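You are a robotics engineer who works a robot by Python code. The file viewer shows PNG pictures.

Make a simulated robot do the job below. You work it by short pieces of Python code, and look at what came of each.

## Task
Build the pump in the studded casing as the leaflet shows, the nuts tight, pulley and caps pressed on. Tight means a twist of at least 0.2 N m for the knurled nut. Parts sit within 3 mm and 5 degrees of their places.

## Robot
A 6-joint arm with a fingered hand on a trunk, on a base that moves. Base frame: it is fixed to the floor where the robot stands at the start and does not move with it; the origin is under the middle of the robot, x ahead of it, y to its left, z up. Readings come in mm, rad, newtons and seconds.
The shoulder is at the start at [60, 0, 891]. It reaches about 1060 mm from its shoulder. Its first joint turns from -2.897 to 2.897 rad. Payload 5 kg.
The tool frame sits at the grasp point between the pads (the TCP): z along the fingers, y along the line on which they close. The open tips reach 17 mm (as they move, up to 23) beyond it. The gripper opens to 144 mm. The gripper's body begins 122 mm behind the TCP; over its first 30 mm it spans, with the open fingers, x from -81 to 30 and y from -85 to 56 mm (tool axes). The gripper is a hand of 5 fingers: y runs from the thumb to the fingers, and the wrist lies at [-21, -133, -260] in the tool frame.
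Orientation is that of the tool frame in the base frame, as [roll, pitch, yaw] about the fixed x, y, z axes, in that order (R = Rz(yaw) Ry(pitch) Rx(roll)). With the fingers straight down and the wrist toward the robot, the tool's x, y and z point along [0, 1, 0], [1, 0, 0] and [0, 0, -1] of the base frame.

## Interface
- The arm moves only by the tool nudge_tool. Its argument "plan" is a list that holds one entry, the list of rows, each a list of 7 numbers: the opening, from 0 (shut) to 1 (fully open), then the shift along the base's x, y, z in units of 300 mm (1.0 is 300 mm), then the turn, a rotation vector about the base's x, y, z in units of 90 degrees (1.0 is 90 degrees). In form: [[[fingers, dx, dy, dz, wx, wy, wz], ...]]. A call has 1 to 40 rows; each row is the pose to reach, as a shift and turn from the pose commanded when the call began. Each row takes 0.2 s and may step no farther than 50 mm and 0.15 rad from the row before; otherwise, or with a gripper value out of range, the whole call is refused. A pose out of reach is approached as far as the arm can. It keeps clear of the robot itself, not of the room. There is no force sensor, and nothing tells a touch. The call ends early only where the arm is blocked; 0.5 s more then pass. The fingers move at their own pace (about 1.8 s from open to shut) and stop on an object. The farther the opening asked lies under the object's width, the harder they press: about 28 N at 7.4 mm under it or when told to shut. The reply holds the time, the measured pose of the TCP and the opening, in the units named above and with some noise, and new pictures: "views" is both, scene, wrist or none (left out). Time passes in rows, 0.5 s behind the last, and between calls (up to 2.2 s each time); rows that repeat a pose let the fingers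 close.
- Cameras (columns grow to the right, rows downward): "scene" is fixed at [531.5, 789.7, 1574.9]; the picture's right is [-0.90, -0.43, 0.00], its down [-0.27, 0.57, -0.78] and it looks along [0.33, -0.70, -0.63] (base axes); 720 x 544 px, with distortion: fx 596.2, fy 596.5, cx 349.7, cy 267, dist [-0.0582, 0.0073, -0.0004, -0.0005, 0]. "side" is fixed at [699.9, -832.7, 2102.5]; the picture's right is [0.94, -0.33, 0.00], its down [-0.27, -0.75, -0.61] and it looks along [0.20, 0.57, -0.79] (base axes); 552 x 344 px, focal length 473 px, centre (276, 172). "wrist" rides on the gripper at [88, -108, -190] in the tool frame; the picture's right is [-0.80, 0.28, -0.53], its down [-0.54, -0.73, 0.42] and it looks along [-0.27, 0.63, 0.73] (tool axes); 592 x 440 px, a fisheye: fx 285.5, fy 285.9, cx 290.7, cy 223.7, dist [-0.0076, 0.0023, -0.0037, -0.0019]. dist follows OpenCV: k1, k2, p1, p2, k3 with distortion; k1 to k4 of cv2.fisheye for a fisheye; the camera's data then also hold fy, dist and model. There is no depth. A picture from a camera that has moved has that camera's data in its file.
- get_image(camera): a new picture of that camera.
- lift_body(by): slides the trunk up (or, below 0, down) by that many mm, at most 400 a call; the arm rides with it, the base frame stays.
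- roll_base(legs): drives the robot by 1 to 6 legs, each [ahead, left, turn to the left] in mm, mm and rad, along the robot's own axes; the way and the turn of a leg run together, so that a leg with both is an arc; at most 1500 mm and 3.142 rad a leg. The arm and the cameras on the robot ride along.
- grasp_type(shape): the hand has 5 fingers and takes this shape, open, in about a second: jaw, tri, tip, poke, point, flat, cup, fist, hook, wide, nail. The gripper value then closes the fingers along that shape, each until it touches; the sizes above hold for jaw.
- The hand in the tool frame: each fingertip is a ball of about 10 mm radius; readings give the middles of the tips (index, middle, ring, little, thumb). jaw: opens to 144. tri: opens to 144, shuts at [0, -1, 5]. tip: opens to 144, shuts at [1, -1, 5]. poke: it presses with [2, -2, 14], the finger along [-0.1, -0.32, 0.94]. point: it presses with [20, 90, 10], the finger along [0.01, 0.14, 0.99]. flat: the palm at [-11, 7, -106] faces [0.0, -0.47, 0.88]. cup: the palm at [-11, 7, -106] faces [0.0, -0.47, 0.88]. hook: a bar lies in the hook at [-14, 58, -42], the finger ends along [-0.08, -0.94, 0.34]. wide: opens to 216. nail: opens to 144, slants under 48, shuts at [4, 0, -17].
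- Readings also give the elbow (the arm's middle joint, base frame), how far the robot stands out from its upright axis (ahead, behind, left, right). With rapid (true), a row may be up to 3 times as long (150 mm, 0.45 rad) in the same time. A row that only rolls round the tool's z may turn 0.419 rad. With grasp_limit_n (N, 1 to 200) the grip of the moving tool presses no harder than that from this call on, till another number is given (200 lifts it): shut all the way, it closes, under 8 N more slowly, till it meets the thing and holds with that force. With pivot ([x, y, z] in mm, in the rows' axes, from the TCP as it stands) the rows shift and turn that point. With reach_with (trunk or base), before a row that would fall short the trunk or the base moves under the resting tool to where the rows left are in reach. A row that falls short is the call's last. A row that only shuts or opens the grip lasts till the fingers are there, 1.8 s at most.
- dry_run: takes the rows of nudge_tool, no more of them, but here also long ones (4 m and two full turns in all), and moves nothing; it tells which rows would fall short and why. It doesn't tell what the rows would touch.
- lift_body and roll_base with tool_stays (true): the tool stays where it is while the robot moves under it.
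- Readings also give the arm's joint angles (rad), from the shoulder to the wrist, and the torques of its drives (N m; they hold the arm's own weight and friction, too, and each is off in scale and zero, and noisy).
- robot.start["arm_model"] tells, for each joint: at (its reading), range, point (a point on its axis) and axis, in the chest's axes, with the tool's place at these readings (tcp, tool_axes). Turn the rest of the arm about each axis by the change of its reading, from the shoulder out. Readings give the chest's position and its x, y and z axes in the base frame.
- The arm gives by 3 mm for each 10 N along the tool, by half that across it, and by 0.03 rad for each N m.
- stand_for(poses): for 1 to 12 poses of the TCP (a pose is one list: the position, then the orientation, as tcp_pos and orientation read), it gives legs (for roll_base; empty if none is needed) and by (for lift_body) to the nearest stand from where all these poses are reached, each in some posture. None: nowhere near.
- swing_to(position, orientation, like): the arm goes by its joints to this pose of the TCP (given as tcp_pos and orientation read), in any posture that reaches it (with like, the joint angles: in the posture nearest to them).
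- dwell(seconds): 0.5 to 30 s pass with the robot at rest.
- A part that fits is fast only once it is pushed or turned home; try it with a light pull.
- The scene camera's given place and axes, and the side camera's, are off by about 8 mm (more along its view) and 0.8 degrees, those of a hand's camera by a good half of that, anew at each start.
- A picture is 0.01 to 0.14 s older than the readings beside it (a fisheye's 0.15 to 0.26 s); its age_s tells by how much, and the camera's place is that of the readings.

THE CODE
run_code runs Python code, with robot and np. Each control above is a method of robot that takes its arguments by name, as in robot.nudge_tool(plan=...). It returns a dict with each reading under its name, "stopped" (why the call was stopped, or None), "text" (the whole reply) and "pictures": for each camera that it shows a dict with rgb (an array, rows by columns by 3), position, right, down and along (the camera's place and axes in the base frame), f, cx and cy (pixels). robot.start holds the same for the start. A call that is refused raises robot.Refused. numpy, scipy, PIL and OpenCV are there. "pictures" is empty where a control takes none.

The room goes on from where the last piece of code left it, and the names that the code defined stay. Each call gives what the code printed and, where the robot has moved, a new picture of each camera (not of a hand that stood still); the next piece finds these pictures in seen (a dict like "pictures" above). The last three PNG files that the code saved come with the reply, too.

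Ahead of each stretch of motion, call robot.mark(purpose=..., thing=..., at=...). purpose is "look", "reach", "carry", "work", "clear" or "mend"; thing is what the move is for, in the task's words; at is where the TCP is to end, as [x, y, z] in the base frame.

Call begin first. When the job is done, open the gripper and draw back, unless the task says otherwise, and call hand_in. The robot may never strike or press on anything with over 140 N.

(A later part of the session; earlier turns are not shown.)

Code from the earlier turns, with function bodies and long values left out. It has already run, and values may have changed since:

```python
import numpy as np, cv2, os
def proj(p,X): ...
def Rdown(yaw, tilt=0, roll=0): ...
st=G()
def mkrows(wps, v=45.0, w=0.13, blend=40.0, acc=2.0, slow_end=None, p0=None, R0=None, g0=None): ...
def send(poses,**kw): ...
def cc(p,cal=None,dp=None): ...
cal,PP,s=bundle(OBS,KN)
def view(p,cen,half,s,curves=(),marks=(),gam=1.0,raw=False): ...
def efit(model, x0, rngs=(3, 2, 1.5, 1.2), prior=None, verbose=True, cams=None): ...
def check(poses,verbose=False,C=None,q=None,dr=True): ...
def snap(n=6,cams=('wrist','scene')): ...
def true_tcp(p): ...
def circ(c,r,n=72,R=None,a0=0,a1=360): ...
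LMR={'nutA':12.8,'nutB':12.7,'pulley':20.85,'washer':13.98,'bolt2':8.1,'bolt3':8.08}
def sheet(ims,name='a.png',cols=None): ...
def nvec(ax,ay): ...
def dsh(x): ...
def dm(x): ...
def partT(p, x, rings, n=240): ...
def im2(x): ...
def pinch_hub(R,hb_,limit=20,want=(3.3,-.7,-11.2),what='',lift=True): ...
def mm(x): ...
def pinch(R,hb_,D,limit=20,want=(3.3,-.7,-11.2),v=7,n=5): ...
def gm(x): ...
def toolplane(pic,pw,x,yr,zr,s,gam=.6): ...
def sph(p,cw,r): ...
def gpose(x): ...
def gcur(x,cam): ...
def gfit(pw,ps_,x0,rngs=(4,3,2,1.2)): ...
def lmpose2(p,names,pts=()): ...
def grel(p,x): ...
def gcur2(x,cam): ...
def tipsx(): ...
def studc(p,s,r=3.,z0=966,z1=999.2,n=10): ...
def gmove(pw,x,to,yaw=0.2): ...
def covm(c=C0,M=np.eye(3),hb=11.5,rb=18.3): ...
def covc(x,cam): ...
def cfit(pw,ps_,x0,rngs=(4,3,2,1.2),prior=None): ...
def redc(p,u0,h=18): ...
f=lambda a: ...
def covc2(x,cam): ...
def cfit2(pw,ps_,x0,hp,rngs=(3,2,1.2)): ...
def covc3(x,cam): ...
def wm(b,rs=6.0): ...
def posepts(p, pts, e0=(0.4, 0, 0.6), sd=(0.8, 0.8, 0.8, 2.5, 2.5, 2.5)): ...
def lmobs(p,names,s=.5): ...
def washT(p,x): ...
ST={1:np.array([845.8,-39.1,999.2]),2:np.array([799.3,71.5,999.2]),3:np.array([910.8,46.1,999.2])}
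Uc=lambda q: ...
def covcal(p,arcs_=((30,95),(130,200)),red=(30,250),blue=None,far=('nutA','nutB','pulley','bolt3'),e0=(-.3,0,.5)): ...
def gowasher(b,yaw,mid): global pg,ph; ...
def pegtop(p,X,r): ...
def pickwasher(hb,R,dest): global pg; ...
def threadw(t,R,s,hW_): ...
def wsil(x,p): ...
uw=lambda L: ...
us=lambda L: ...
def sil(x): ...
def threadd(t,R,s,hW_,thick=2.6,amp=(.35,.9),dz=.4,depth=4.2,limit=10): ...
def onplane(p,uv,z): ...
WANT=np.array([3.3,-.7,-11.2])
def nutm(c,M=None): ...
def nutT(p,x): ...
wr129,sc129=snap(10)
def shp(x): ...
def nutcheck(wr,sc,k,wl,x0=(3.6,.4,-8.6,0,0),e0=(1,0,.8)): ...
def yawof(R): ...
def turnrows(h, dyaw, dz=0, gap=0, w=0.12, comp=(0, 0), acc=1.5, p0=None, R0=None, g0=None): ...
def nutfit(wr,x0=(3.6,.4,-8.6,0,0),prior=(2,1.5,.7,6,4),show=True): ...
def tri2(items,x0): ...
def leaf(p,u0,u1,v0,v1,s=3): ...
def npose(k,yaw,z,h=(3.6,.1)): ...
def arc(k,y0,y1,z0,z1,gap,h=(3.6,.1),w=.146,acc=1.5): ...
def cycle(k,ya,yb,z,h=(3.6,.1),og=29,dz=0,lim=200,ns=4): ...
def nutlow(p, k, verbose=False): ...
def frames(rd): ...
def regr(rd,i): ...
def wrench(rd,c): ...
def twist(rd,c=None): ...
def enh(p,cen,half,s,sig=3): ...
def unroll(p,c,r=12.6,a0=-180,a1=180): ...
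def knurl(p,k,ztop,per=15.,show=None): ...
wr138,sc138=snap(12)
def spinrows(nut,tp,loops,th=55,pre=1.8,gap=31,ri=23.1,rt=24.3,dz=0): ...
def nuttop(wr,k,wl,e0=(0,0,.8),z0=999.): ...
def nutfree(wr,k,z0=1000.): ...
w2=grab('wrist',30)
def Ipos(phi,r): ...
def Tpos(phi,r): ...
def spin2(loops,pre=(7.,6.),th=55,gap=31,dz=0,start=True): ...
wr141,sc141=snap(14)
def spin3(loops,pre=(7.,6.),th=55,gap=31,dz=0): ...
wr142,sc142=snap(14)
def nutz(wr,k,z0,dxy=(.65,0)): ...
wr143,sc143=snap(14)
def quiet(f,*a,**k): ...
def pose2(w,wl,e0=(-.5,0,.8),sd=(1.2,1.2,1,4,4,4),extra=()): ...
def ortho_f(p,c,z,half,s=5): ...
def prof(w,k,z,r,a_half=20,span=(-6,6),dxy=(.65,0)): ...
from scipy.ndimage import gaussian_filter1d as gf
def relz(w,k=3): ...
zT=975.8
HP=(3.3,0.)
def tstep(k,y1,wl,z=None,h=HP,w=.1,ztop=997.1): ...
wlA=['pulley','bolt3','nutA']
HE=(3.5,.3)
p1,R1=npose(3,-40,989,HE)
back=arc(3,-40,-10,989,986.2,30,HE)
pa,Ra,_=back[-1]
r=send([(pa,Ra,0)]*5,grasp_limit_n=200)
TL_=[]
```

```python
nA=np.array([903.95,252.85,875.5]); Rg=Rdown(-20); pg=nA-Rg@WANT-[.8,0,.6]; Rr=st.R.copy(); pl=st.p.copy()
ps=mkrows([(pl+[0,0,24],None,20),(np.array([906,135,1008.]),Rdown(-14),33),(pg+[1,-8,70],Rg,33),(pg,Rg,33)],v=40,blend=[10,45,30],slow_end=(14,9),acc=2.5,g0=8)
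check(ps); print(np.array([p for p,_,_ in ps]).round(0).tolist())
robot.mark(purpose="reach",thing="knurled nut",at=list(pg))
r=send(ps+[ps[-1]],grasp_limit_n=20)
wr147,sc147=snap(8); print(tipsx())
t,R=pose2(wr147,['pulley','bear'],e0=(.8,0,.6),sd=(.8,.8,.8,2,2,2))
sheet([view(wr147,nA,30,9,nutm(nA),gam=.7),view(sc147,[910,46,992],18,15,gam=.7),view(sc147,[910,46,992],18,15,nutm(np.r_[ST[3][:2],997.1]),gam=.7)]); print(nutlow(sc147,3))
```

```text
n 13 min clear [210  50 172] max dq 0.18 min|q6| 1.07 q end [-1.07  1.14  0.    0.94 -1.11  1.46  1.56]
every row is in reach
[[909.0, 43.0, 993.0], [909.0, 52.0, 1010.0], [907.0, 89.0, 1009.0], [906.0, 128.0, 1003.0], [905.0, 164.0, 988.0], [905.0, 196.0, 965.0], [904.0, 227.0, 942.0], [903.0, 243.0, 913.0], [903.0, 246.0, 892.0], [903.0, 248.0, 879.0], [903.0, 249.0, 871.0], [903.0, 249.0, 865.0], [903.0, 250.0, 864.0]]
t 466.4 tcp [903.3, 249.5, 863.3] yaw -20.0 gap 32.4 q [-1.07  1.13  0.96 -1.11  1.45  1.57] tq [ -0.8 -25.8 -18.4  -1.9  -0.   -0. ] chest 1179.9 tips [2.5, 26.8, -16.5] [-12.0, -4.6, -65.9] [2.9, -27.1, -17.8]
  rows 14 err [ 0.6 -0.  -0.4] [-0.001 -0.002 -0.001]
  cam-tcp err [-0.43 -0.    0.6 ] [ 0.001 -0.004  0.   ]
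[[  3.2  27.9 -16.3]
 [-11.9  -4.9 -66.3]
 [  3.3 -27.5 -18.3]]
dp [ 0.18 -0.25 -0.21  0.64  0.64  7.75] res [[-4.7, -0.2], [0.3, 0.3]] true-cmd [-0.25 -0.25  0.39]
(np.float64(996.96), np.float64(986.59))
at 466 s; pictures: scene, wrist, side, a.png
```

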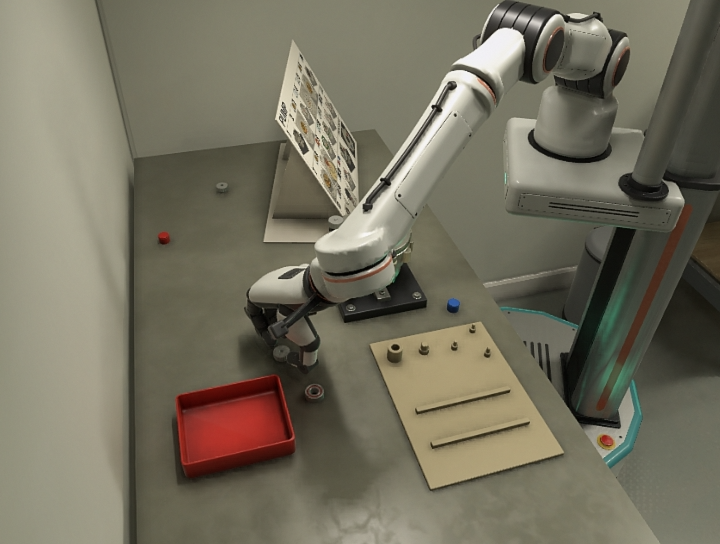

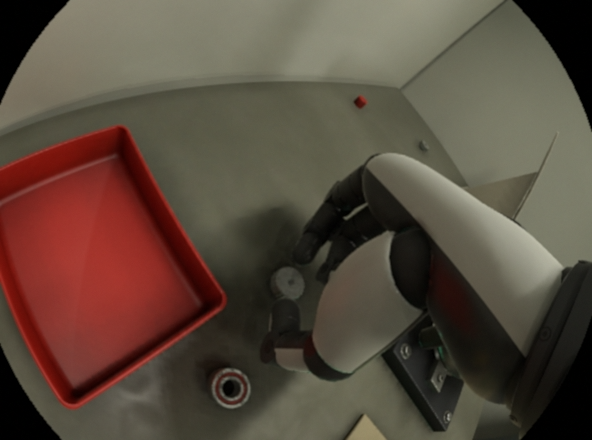

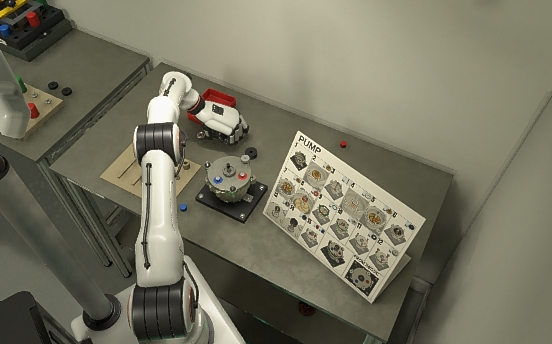

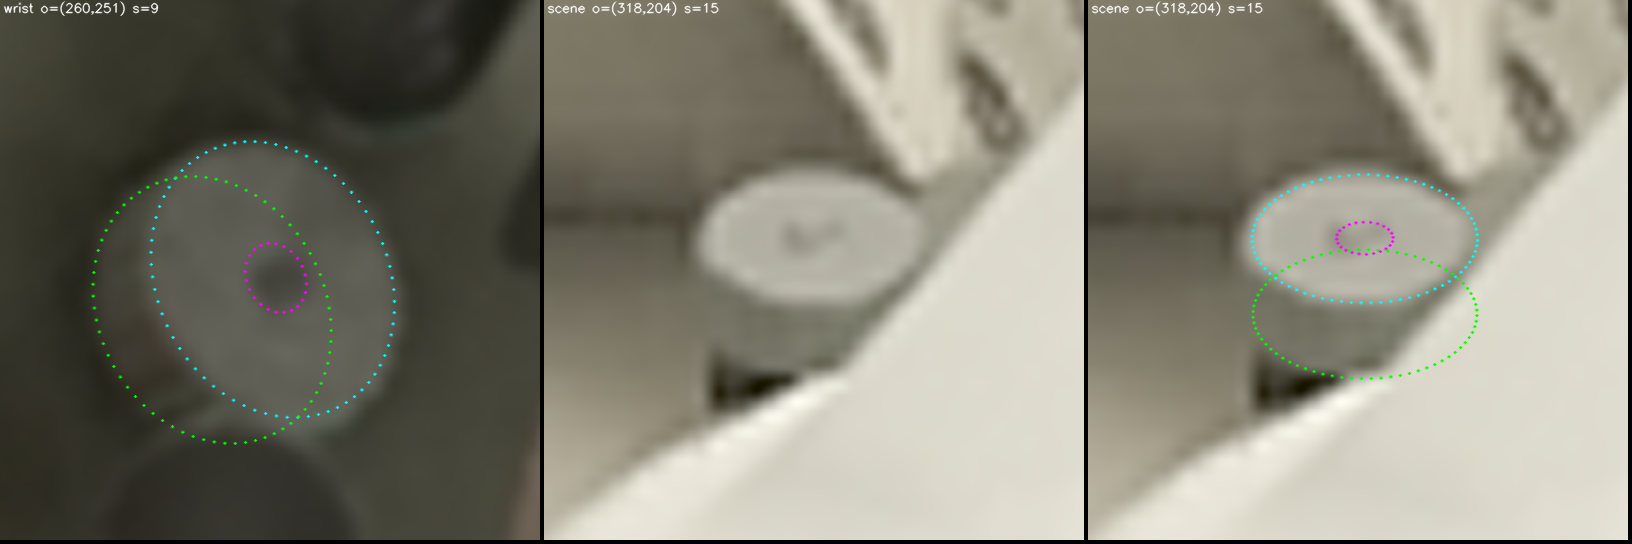

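```python
def picknut(dxy,dest):
    Rr=st.R.copy(); pg=st.p+Rr@np.r_[dxy,0]
    r=send([(pg,Rr,27),(pg,Rr,22)]+[(pg,Rr,0)]*5,grasp_limit_n=26)
    tp=tipsx(); dd=np.linalg.norm(tp[0]-tp[2]); print(tp.tolist(),dd)
    if 37<dd<45:
        robot.mark(purpose="carry",thing="knurled nut",at=list(dest))
        r=send(mkrows([(pg+[0,0,14],Rr,0)],v=4,acc=1.2))
        tp=tipsx(); dd=np.linalg.norm(tp[0]-tp[2]); print(tp.tolist(),dd)
    return 37<dd<45
ph,Rg=npose(2,-76,1008.7,(3.6,.3))
if picknut((-.2,0),npose(2,-130,990)[0]):
    ps=mkrows([(np.array([890,235,935.]),Rdown(-28),0),(np.array([815,130,1030.]),Rdown(-62),0),(ph+[0,0,20],Rg,0),(ph,Rg,0)],v=36,blend=[30,35,14],slow_end=(10,7),acc=2.5)
    check(ps); print(np.array([p for p,_,_ in ps]).round(0).tolist())
    r=send(ps+[ps[-1]]*1,grasp_limit_n=26)
    tp=tipsx(); print(tp,np.linalg.norm(tp[0]-tp[2]))
    wr148,sc148=snap(12)
    t,R=true_tcp(wr148); x=np.r_[3.6,.3,-8.6,0,0]; print('stud in tool',R.T@(ST[2]-t))
    sheet([view(wr148,t+R@x[:3],30,10,gam=.7),view(wr148,t+R@x[:3],30,10,nutT(wr148,x)+studc(wr148,ST[2],z0=980)+[circ(ST[2],3,24),circ(np.r_[ST[2][:2],981],8.75)],gam=.7),view(sc148,t+R@x[:3]-[0,0,12],24,12.5,gam=.7)])
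```

```text
t 468.7 tcp [902.8, 250.1, 865.0] yaw -20.0 gap 18.4 q [-1.07  1.13  0.96 -1.11  1.46  1.57] tq [  0.3 -23.5 -16.6  -1.4  -0.1  -0. ] chest 1179.9 tips [3.7, 19.8, -15.5] [-12.1, -5.3, -78.4] [3.5, -21.6, -16.3]
  rows 7 err [0.2 0.8 1.3] [ 0.    -0.003 -0.001]
[[3.5, 19.4, -16.3], [-11.7, -4.9, -78.3], [4.0, -20.2, -18.3]] 39.65362530715193
t 470.1 tcp [902.5, 249.2, 878.6] yaw -20.0 gap 17.3 q [-1.07  1.11  0.96 -1.11  1.47  1.55] tq [ -0.1 -26.3 -18.1  -1.9  -0.1  -0. ] chest 1179.9 tips [3.7, 19.8, -15.5] [-11.5, -2.8, -82.9] [3.9, -20.2, -17.4]
  rows 5 err [-0.1 -0.1  0.9] [ 0.    -0.003 -0.001]
[[3.5, 19.4, -16.3], [-12.0, -2.7, -83.3], [4.0, -20.2, -17.3]] 39.61577968436315
n 14 min clear [311 163 173] max dq 0.11 min|q6| 1.49 q end [-1.08  0.67  0.    1.4  -0.96  2.03  2.05]
every row is in reach
[[901.0, 248.0, 884.0], [897.0, 243.0, 904.0], [887.0, 231.0, 934.0], [873.0, 211.0, 957.0], [857.0, 188.0, 977.0], [841.0, 166.0, 997.0], [825.0, 143.0, 1017.0], [812.0, 118.0, 1028.0], [804.0, 93.0, 1029.0], [799.0, 78.0, 1028.0], [797.0, 72.0, 1021.0], [797.0, 71.0, 1014.0], [797.0, 71.0, 1010.0], [797.0, 71.0, 1009.0]]
t 473.2 tcp [796.7, 70.3, 1009.5] yaw -76.0 gap 17.2 q [-1.08  0.67  1.4  -0.96  2.04  2.05] tq [ -1.  -20.9 -16.1  -0.9   0.6   0. ] chest 1179.9 tips [3.7, 19.8, -15.5] [-11.5, -2.8, -82.9] [3.9, -20.2, -17.4]
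  rows 15 err [-0.4 -1.1  0.8] [0.001 0.001 0.001]
[[  4.4  19.  -16.3]
 [-11.8  -2.6 -83.3]
 [  4.2 -21.3 -17.3]] 40.31290116079467
  cam-tcp err [-0.14  0.31  2.78] [0.001 0.001 0.003]
stud in tool [ 2.217  0.748 12.279]
at 473 s; pictures: scene, wrist, side, a.png
```

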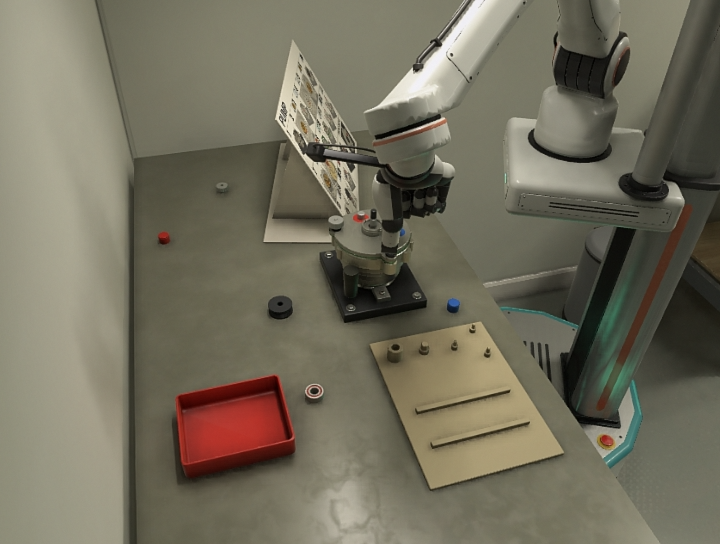

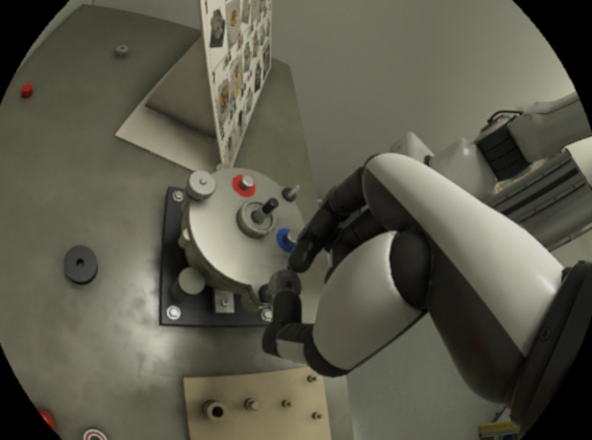

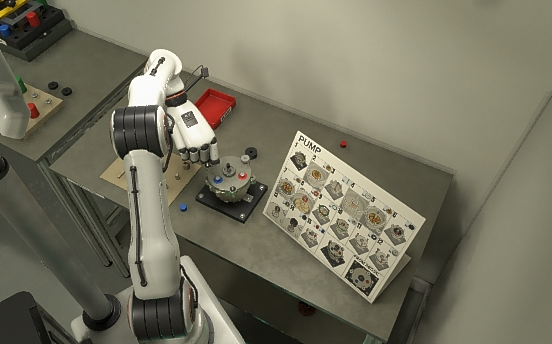

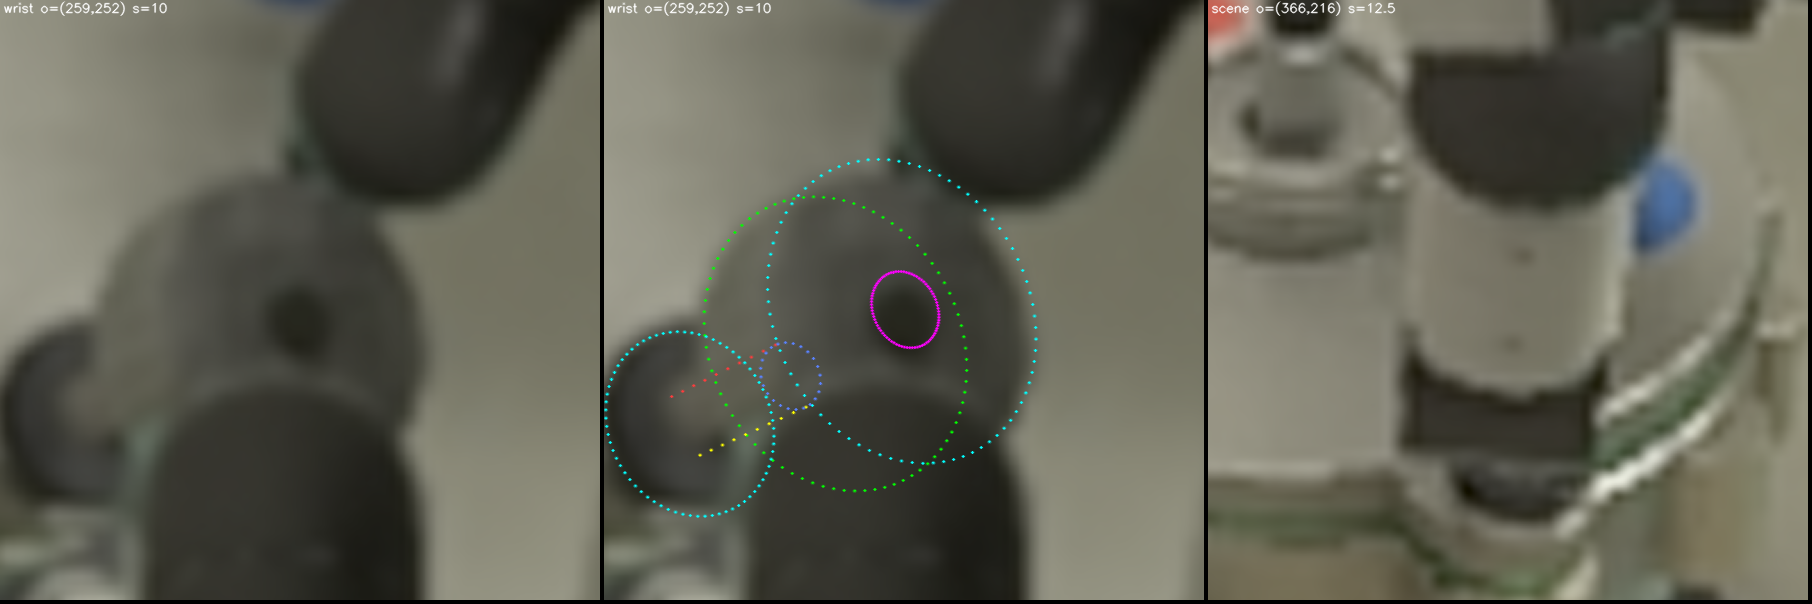

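```python
PP['nut3']=np.r_[ST[3][:2]+[.6,0],997.2]; LMR['nut3']=12.45
wl2=['pulley','bolt3','nutC','nut3']
t,R=pose2(wr148,wl2,e0=(-1.4,-.3,.8)); print('stud in tool',R.T@(ST[2]-t))
def washfit(w,k,z=981.):
    t,R=true_tcp(w)
    def model(x):
        top=circ(np.r_[x[:2],z-1.3],x[2],90); a=np.degrees(np.arctan2(*((top-top.mean(0))@R)[:,[0,1]].T)); return [dict(p=w,P=top,mask=(a>35)|(a<-160),ming=1.0)]
    return efit(model,np.r_[ST[k][:2],9],(3,2,1.3),prior=[5,5,.3])
xw=washfit(wr148,2)
def heldnut(wr,x0=(3.6,.3,-8.6,0,0)):
    def model(x):
        top,hole,bot=partT(wr,x,[(0,12.35),(0,3.15),(11.3,12.7)],n=180)
        t,R=true_tcp(wr); a=np.degrees(np.arctan2(*((top-top.mean(0))@R)[:,[0,1]].T))
        return [dict(p=wr,P=top,mask=((a>12)&(a<112))|((a<-55)&(a>-135)),ming=1.0),dict(p=wr,P=bot,mask=(a>40)&(a<125),ming=1.0,w=.7),dict(p=wr,P=hole,ming=4.)]
    return efit(model,x0,(2.5,1.8,1.3),prior=(2,1.5,.15,6,4))
xh=heldnut(wr148); print('bottom',xh[:3]-14.5*nvec(xh[3],xh[4])); heldnut(wr129)
c1=t+R@xh[:3]
sheet([view(wr148,c1-[0,0,10],32,10,partT(wr148,xh,[(0,12.35),(0,3.15),(11.3,12.7)])+[circ(np.r_[ST[2][:2],981],8.75),circ(np.r_[ST[2][:2],978.4],8.75)],gam=.7),view(wr148,PP['nut3'],24,13,[circ(PP['nut3'],12.45),circ(np.r_[PP['nut3'][:2],999.2],1.6)],gam=1),view(wr148,ST[1],24,13,studc(wr148,ST[1],z0=981)+[circ(ST[1],3)],gam=1)])
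```

```text
dp [-1.54  0.22 -1.11  0.93 -2.64  0.61] res [[-0.1, 0.2], [-0.2, -0.1], [-0.0, -0.1], [0.2, 0.1]] true-cmd [-1.68  0.53  1.67]
stud in tool [ 3.625  1.342 11.174]
fit [798.4   71.89   8.86] +- [0.25 0.2  0.23] n [42] med 0.129
fit [ 3.41 -0.91 -8.66 -0.95 -2.95] +- [0.1  0.12 0.17 0.74 1.41] n [26, 13, 60] med 0.086
bottom [ 3.648 -0.165  5.823]
fit [ 3.59  0.17 -8.68 -0.5  -3.66] +- [0.24 0.52 0.4  1.57 4.9 ] n [23, 13, 9] med 0.187
at 473 s; pictures: a.png
```

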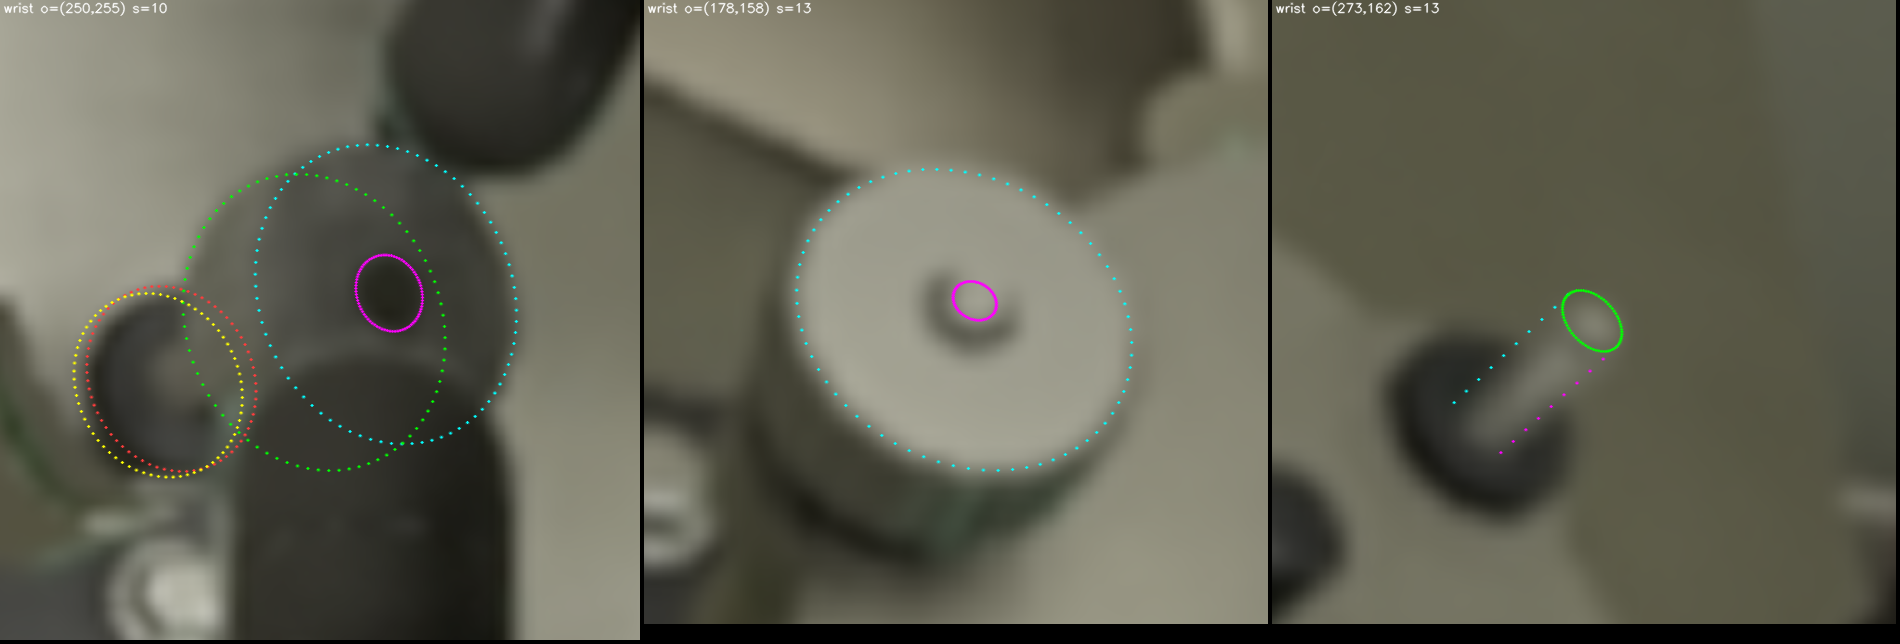

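```python
def startnut(dxy,gap,dyaw,h,depth=5.5,comp=(0,0)):
    Rr=st.R.copy(); d=Rr@np.r_[dxy,0]; pA=st.p+d+[0,0,-(gap-.3)]
    ps=mkrows([(st.p+d+[0,0,-.45*gap],Rr,0),(pA,Rr,0)],v=2.2,blend=.6,acc=1)
    ps+=turnrows(h,dyaw,dz=-depth,w=.05,comp=comp,acc=1,p0=pA,R0=Rr)
    robot.mark(purpose="work",thing="knurled nut",at=list(ps[-1][0]))
    r=send(ps,grasp_limit_n=26); tp=tipsx(); print(tp.tolist(),np.linalg.norm(tp[0]-tp[2]).round(1),'F',(st.R.T@twist(r)[0][:3]).round(1)); return r
r=startnut((-.3,1.3),5.3,-22,(3.5,-.4),comp=(.2,-.1))
wr149,sc149=snap(10)
t,R=pose2(wr149,['pulley','bolt3','nut3'],e0=(-1.4,-.3,1.2)); print('stud in tool',R.T@(ST[2]-t)); xh=heldnut(wr149); c1=t+R@xh[:3]; print(c1)
sheet([view(wr149,c1-[0,0,10],32,10,partT(wr149,xh,[(0,12.35),(0,3.15),(11.3,12.7)])+[circ(np.r_[ST[2][:2],981],8.75)],gam=.7),view(sc149,c1-[0,0,10],20,16,gam=.7)])
```

```text
t 476.1 tcp [797.3, 71.2, 999.9] yaw -98.1 gap 16.4 q [-1.    0.75  1.29 -0.85  2.16  2.24] tq [  1.8 -21.3 -16.7  -1.1   0.5   0.1] chest 1179.9 tips [7.3, 18.7, -15.5] [-11.5, -2.8, -82.9] [2.2, -21.1, -17.3]
  rows 13 err [ 0.2 -0.1  1.7] [ 0.002  0.004 -0.001]
[[7.7, 19.4, -14.8], [-11.7, -3.1, -82.8], [2.9, -21.4, -16.8]] 41.1 F [ 2.8  0.8 -0.7]
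  cam-tcp err [-0.08  0.23  2.59] [-0.001  0.003  0.001]
dp [-1.48  0.31 -1.28 -0.58  0.86  7.25] res [[-0.1, 0.2], [0.1, -0.6], [-0.0, 0.2]] true-cmd [-1.55  0.54  1.31]
stud in tool [ 3.746 -0.193  0.295]
fit [ 3.75 -1.3  -8.64  1.17 -2.53] +- [0.22 0.26 0.37 1.76 3.38] n [22, 12, 60] med 0.198
[ 799.478   72.604 1008.133]
at 476 s; pictures: scene, wrist, side, a.png
```

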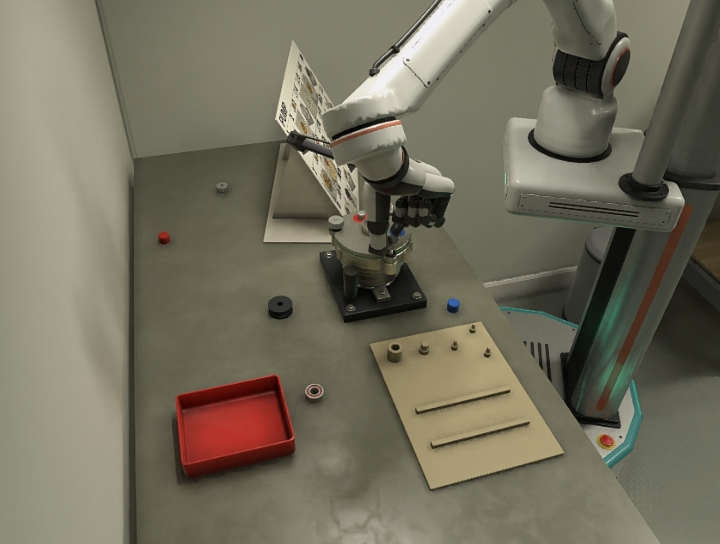

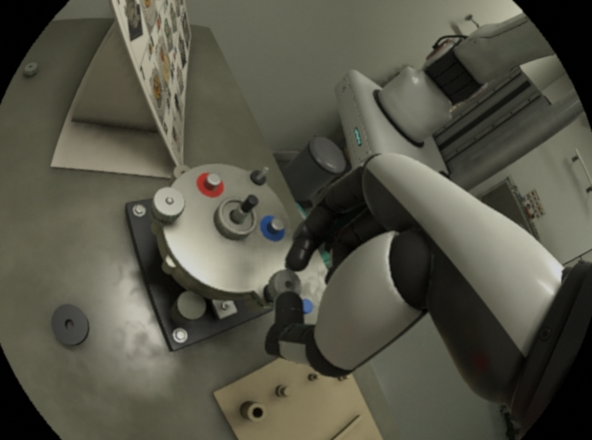

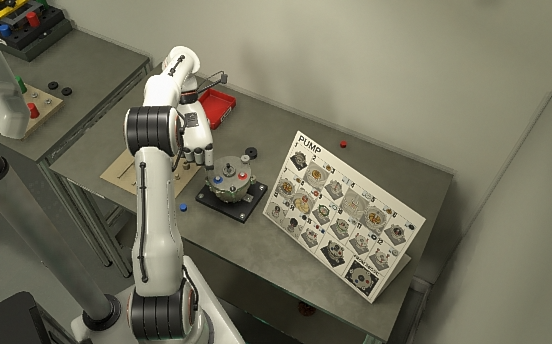

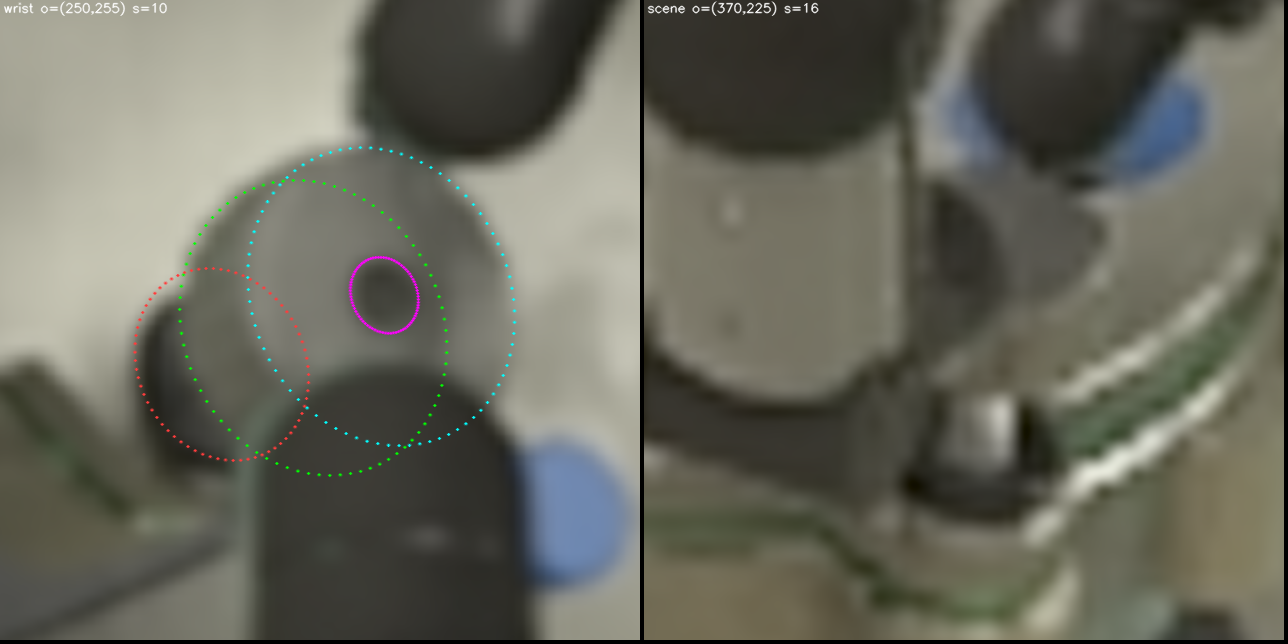

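```python
Rr=st.R.copy(); p1=st.p+Rr@np.array([-.6,.2,0])+[0,0,-8.8]
ps=mkrows([(p1,Rr,0)],v=2.2,acc=1)
r=send(ps,grasp_limit_n=26); tp=tipsx(); print(tp.tolist(),np.linalg.norm(tp[0]-tp[2]).round(1),'F',(st.R.T@twist(r)[0][:3]).round(1))
if 37<np.linalg.norm(tp[0]-tp[2])<45:
    ps=turnrows((3.8,-.6),-36,dz=-.3,w=.1,comp=(.2,-.1),acc=1); check(ps)
    r=send(ps+[ps[-1]]); tp=tipsx(); print(tp.tolist(),np.linalg.norm(tp[0]-tp[2]).round(1),'F',(st.R.T@twist(r)[0][:3]).round(1))
wr150,sc150=snap(10)
t,R=pose2(wr150,['pulley','bolt3','nut3'],e0=(-1.6,0,2)); print('stud in tool',R.T@(ST[2]-t)); xh=heldnut(wr150); c1=t+R@xh[:3]; print(c1, nutlow(sc150,2))
sheet([view(wr150,c1-[0,0,10],32,10,partT(wr150,xh,[(0,12.35),(0,3.15),(11.3,12.7)])+[circ(np.r_[ST[2][:2],981],8.75)],gam=.7),view(sc150,c1-[0,0,10],20,16,gam=.7),view(sc150,c1-[0,0,10],20,16,nutm(np.r_[ST[2][:2],1000.5]),gam=.7)])
```

```text
t 477.3 tcp [796.5, 71.4, 991.1] yaw -98.0 gap 16.9 q [-1.01  0.76  1.3  -0.83  2.13  2.26] tq [  0.5 -19.3 -16.4  -0.5  -0.1  -0. ] chest 1179.4 tips [6.4, 19.4, -15.0] [-11.5, -2.8, -82.9] [3.6, -20.7, -18.2]
  rows 6 err [0.  0.3 1.7] [0.003 0.002 0.001]
[[6.3, 19.5, -15.6], [-11.1, -3.3, -83.6], [4.7, -20.7, -17.6]] 40.3 F [ 1.6 -2.2  4.1]
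n 8 min clear [233 135 233] max dq 0.07 min|q6| 2.12 q end [-0.88  0.78  0.    1.26 -0.52  2.12  2.72]
every row is in reach
t 479.2 tcp [794.7, 74.1, 990.5] yaw -134.1 gap 16.9 q [-0.89  0.78  1.25 -0.53  2.13  2.73] tq [  2.2 -20.7 -16.2   0.1   0.2  -0.1] chest 1179.3 tips [7.2, 18.9, -16.3] [-11.5, -2.8, -82.9] [4.8, -21.0, -16.7]
  rows 9 err [-2.7  0.8  1.4] [-0.005 -0.005 -0.002]
[[7.4, 18.3, -15.9], [-12.0, -3.2, -82.9], [5.3, -21.3, -16.9]] 39.7 F [ 1.8 -3.   2.2]
  cam-tcp err [0.61 0.62 3.17] [-0.004 -0.006  0.001]
dp [-4.28 -0.21 -0.43  1.33 -2.72 32.42] res [[0.2, 1.5], [-0.4, -0.4], [0.1, -0.1]] true-cmd [-3.67  0.41  2.74]
stud in tool [ 5.696 -2.116 -7.308]
fit [ 5.39 -1.01 -8.63  1.78 -6.21] +- [0.14 0.19 0.24 1.89 3.03] n [25, 11, 45] med 0.128
[ 798.322   70.891 1000.513] (np.float64(989.37), np.float64(982.5))
scaled 0.9834368530020704
at 479 s; pictures: scene, wrist, side, a.png
```

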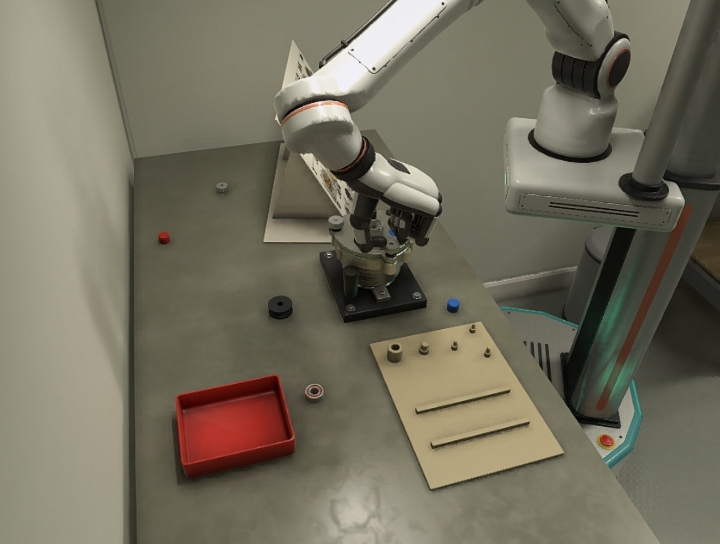

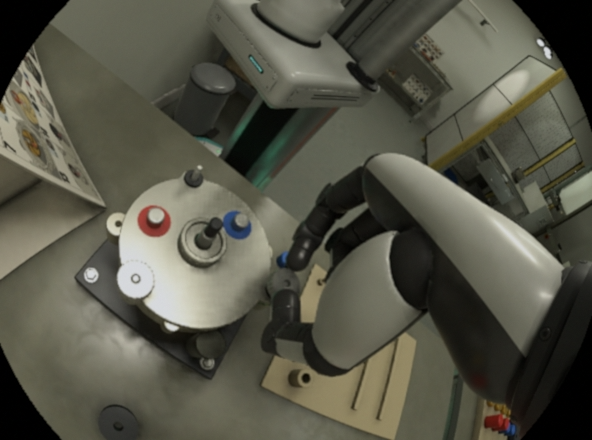

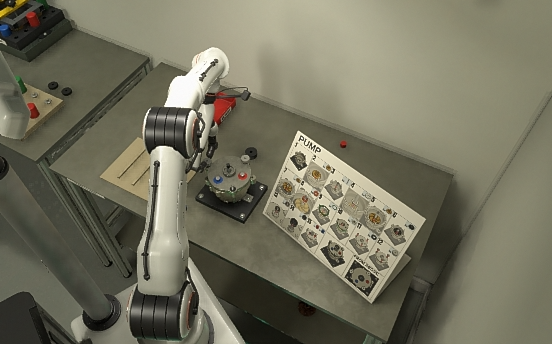

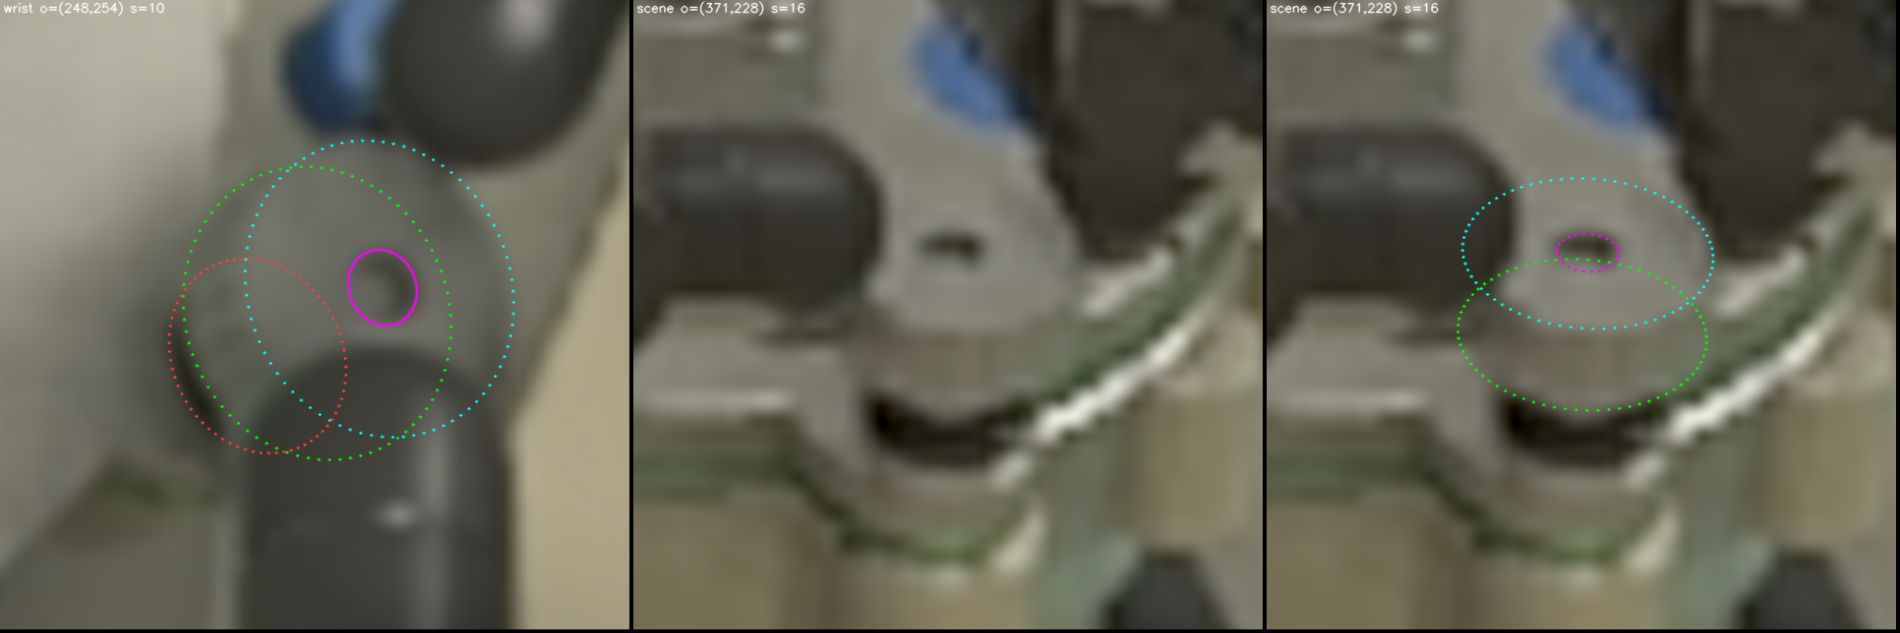

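```python
Rr=st.R.copy(); p0=st.p.copy(); p1=p0+Rr@np.array([1.7,-.6,0]); p2=p1.copy(); p2[2]=976.0
ps=[(p0,Rr,31)]+mkrows([(p1+[0,0,-1],Rr,31),(p2,Rr,31)],v=5,acc=1,blend=1,g0=31)
r=send(ps+[ps[-1]]); tp=tipsx(); print(tp.tolist(),'F',(st.R.T@twist(r)[0][:3]).round(1))
wr151,sc151=snap(12)
wl2=['pulley','bolt3','bolt1','nut3']
t,R=pose2(wr151,wl2,e0=(-2,0,.8)); print('stud in tool',R.T@(ST[2]-t)); xb,cb=nutfree(wr151,2,1000.4); print(nutlow(sc151,2))
sheet([view(wr151,(295,280),30,10,cb,gam=.7),view(sc151,np.r_[ST[2][:2],990],20,15,gam=.7)])
```

```text
t 481.5 tcp [799.1, 73.1, 975.5] yaw -134.0 gap 30.9 q [-0.88  0.8   1.26 -0.51  2.09  2.74] tq [ -0.3 -22.2 -15.6   0.7   1.1   0. ] chest 1179.3 tips [2.9, 25.6, -15.6] [-13.1, -5.7, -67.8] [3.5, -27.7, -17.3]
  rows 6 err [ 0.1  0.5 -0.5] [-0.002 -0.001 -0.   ]
[[3.5, 25.2, -16.0], [-12.9, -6.2, -68.0], [4.4, -27.1, -17.0]] F [-0.3 -0.4 -0.7]
  cam-tcp err [-0.74  0.74  1.15] [-0.002 -0.002  0.001]
dp [-1.3  -0.21 -0.34  0.69 -1.12  0.88] res [[0.0, 1.5], [-0.8, -0.4], [0.5, -0.0], [0.0, -0.0]] true-cmd [-2.04  0.53  0.81]
stud in tool [  2.858  -0.475 -22.38 ]
fit [1001.05   -0.1    -0.41   -1.5    -3.63   13.24    9.91] +- [0.82 0.64 0.12 0.88 1.36 0.11 0.26] n [87, 25] med 0.129
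(np.float64(989.35), np.float64(982.61))
at 482 s; pictures: scene, wrist, side, a.png
```

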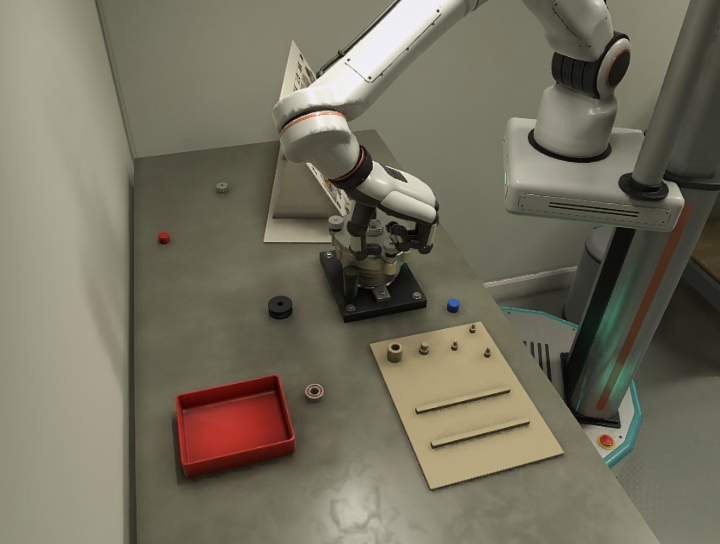

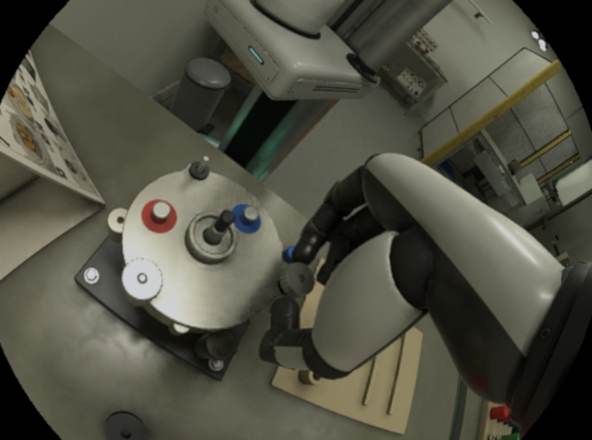

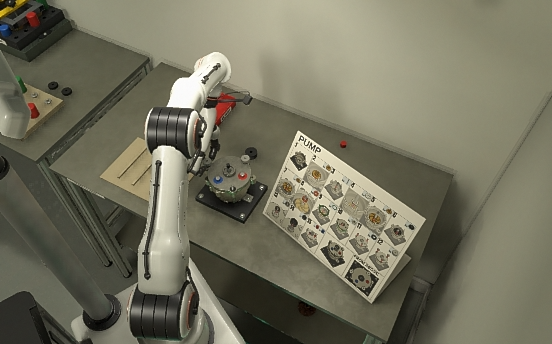

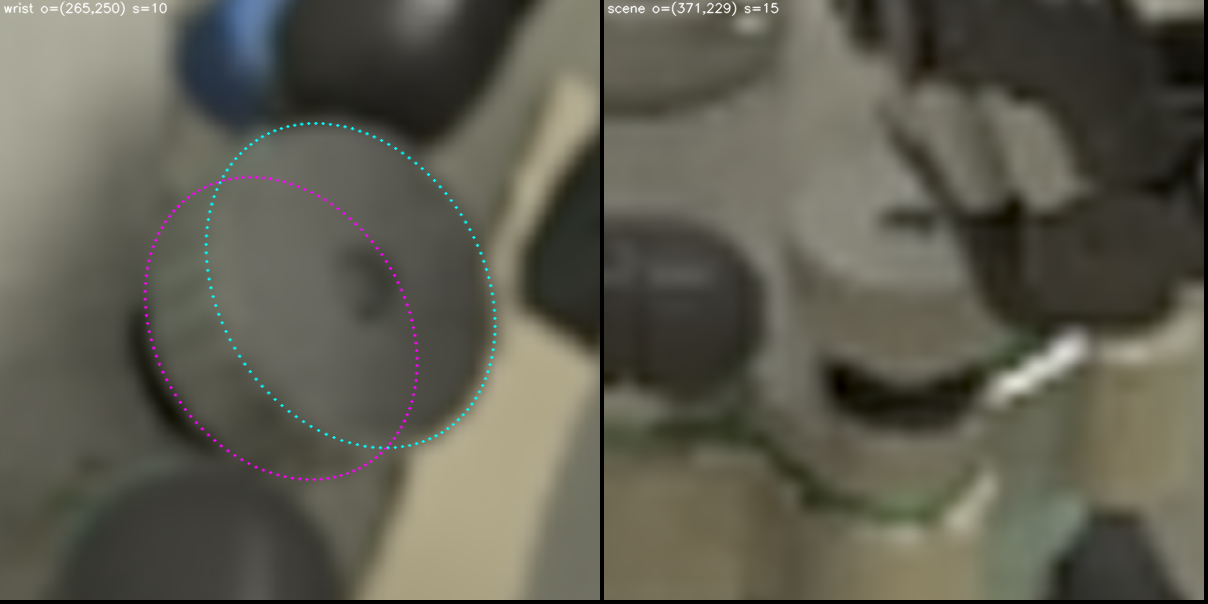

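```python
pC,RC=st.p.copy(),st.R.copy(); nutC_=np.array([2.9,-.4])
ps=spin3(5,dz=-.5,pre=(7.5,6.5)); check(ps)
r=send(ps+[ps[-1]]); pC[2]=st.p[2]; print(tipsx().tolist())
wr152,sc152=snap(12); print(nutlow(sc152,2))
sheet([view(wr152,(295,280),30,10,gam=.7),view(sc152,np.r_[ST[2][:2],990],20,15,gam=.7)])
```

```text
n 74 min clear [209 111 217] max dq 0.07 min|q6| 2.03 q end [-0.88  0.8   0.    1.27 -0.5   2.08  2.73]
every row is in reach
t 490.0 tcp [811.8, 60.4, 976.5] yaw -134.0 gap 29.5 q [-0.85  0.79  1.29 -0.52  2.08  2.72] tq [ -0.2 -21.4 -16.1   0.5   1.1  -0. ] chest 1179.5 tips [2.9, 25.6, -15.6] [-12.8, -5.0, -67.1] [3.2, -25.7, -17.7]
  rows 40 err [-1.3  1.   0.8] [-0.003 -0.    -0.   ]
t 497.4 tcp [799.8, 72.8, 977.2] yaw -134.0 gap 29.2 q [-0.88  0.8   1.26 -0.51  2.08  2.74] tq [  0.  -21.5 -17.1   0.4   1.2  -0.1] chest 1179.5 tips [2.3, 24.0, -16.8] [-13.1, -6.2, -67.0] [3.0, -26.9, -17.9]
  rows 35 err [ 0.9 -0.1  1.7] [-0.    -0.003 -0.   ]
[[3.2, 23.3, -16.5], [-12.6, -6.0, -67.5], [3.3, -27.0, -18.5]]
  cam-tcp err [ 1.25  0.88 -0.07] [-0.004 -0.004  0.002]
(np.float64(987.04), np.float64(982.69))
at 497 s; pictures: scene, wrist, side, a.png
```

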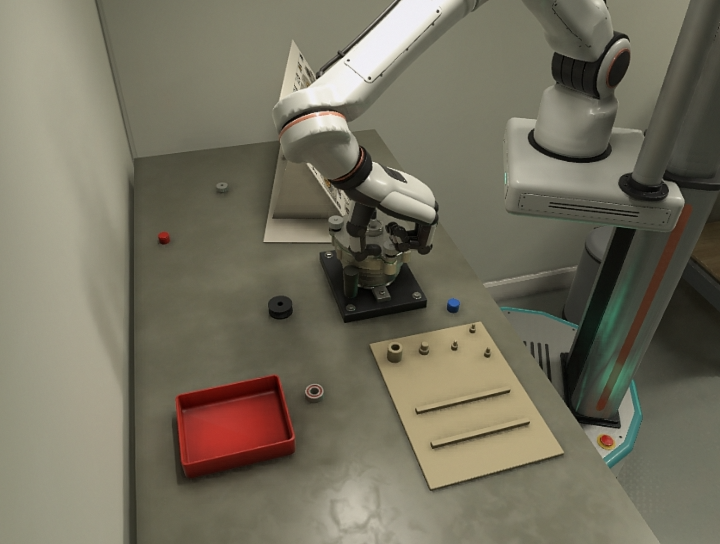

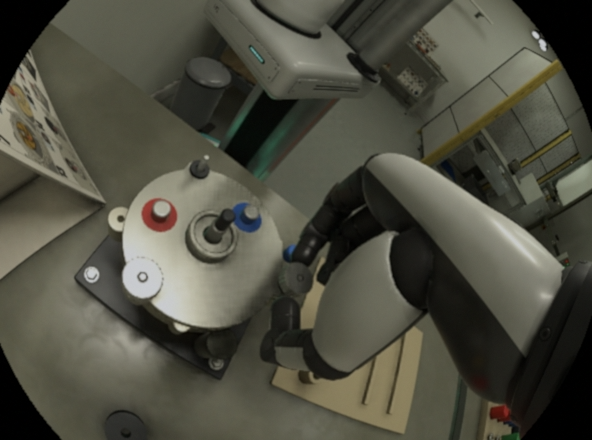

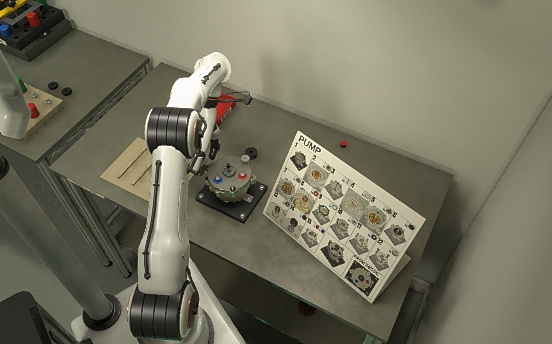

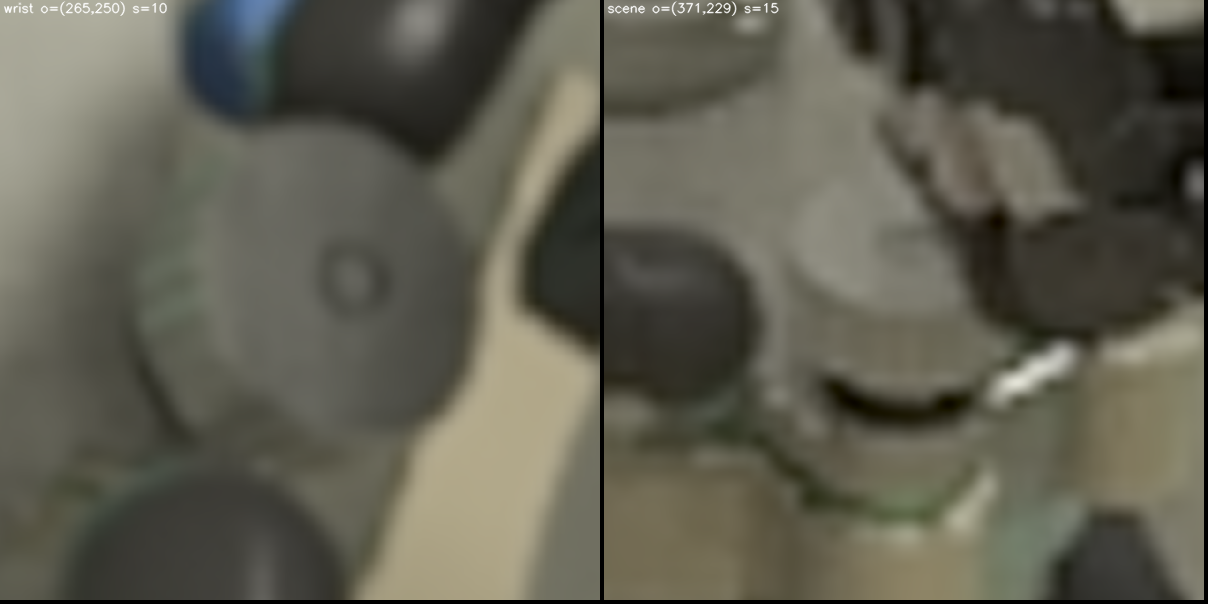

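```python
ps=spin3(3,dz=-.3,pre=(7.5,6.5))
r=send(ps); pC[2]=st.p[2]; print(tipsx().tolist())
wr153,sc153=snap(12); print(nutlow(sc153,2,True),nutlow(sc152,2,True))
def topedge(p,k,z0):
    z,p_=prof(p,k,z0,12.45,a_half=25,span=(-5,5),dxy=(0,0)); g=np.gradient(gf(p_.mean(1),10)); return z[np.argmax(g)].round(2)
print([topedge(p,2,998.5) for p in (sc151,sc152,sc153)],[topedge(p,3,997.5) for p in (sc151,sc152,sc153)],[nutlow(p,3) for p in (sc148,sc151,sc153)])
sheet([view(wr153,(295,280),30,10,gam=.7),view(sc153,np.r_[ST[2][:2],990],20,15,gam=.7),view(sc153,np.r_[ST[3][:2],990],20,15,gam=.7)])
```

```text
t 505.9 tcp [814.2, 57.6, 976.5] yaw -134.1 gap 29.2 q [-0.85  0.78  1.3  -0.52  2.07  2.71] tq [ -0.9 -21.8 -15.6   0.4   1.2   0. ] chest 1179.5 tips [2.8, 26.1, -16.4] [-12.8, -5.0, -66.9] [2.1, -25.3, -17.9]
  rows 40 err [ 1.1 -1.8  1.2] [-0.003 -0.    -0.001]
t 507.5 tcp [798.6, 73.2, 976.0] yaw -134.0 gap 30.8 q [-0.88  0.8   1.27 -0.5   2.08  2.74] tq [ -0.6 -22.1 -16.    0.7   1.2   0. ] chest 1179.5 tips [2.8, 23.8, -16.4] [-12.8, -5.8, -67.5] [2.8, -27.0, -17.8]
  rows 6 err [-0.3  0.3  0.8] [-0.    -0.003 -0.   ]
[[3.2, 23.3, -16.8], [-12.6, -6.0, -66.8], [3.3, -27.0, -17.8]]
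  cam-tcp err [0.63 1.28 1.96] [ 0.    -0.003  0.003]
[56. 63. 69. 73. 73. 71. 72. 67. 57. 42. 28. 16.  7. 13. 37. 65. 75. 72. 69. 68. 68. 68. 67. 67. 70. 76. 82. 87. 90. 91.]
[55. 65. 70. 70. 68. 67. 68. 70. 74. 69. 52. 30. 12.  6. 16. 36. 59. 74. 75. 70. 68. 68. 67. 66. 65. 66. 73. 82. 87. 88.]
(np.float64(986.0), np.float64(981.19)) (np.float64(987.04), np.float64(982.69))
[np.float64(1001.35), np.float64(998.25), np.float64(997.0)] [np.float64(996.95), np.float64(996.95), np.float64(996.9)] [(np.float64(986.11), np.float64(981.19)), (np.float64(986.13), np.float64(981.2)), (np.float64(986.21), np.float64(981.25))]
at 507 s; pictures: scene, wrist, side, a.png
```

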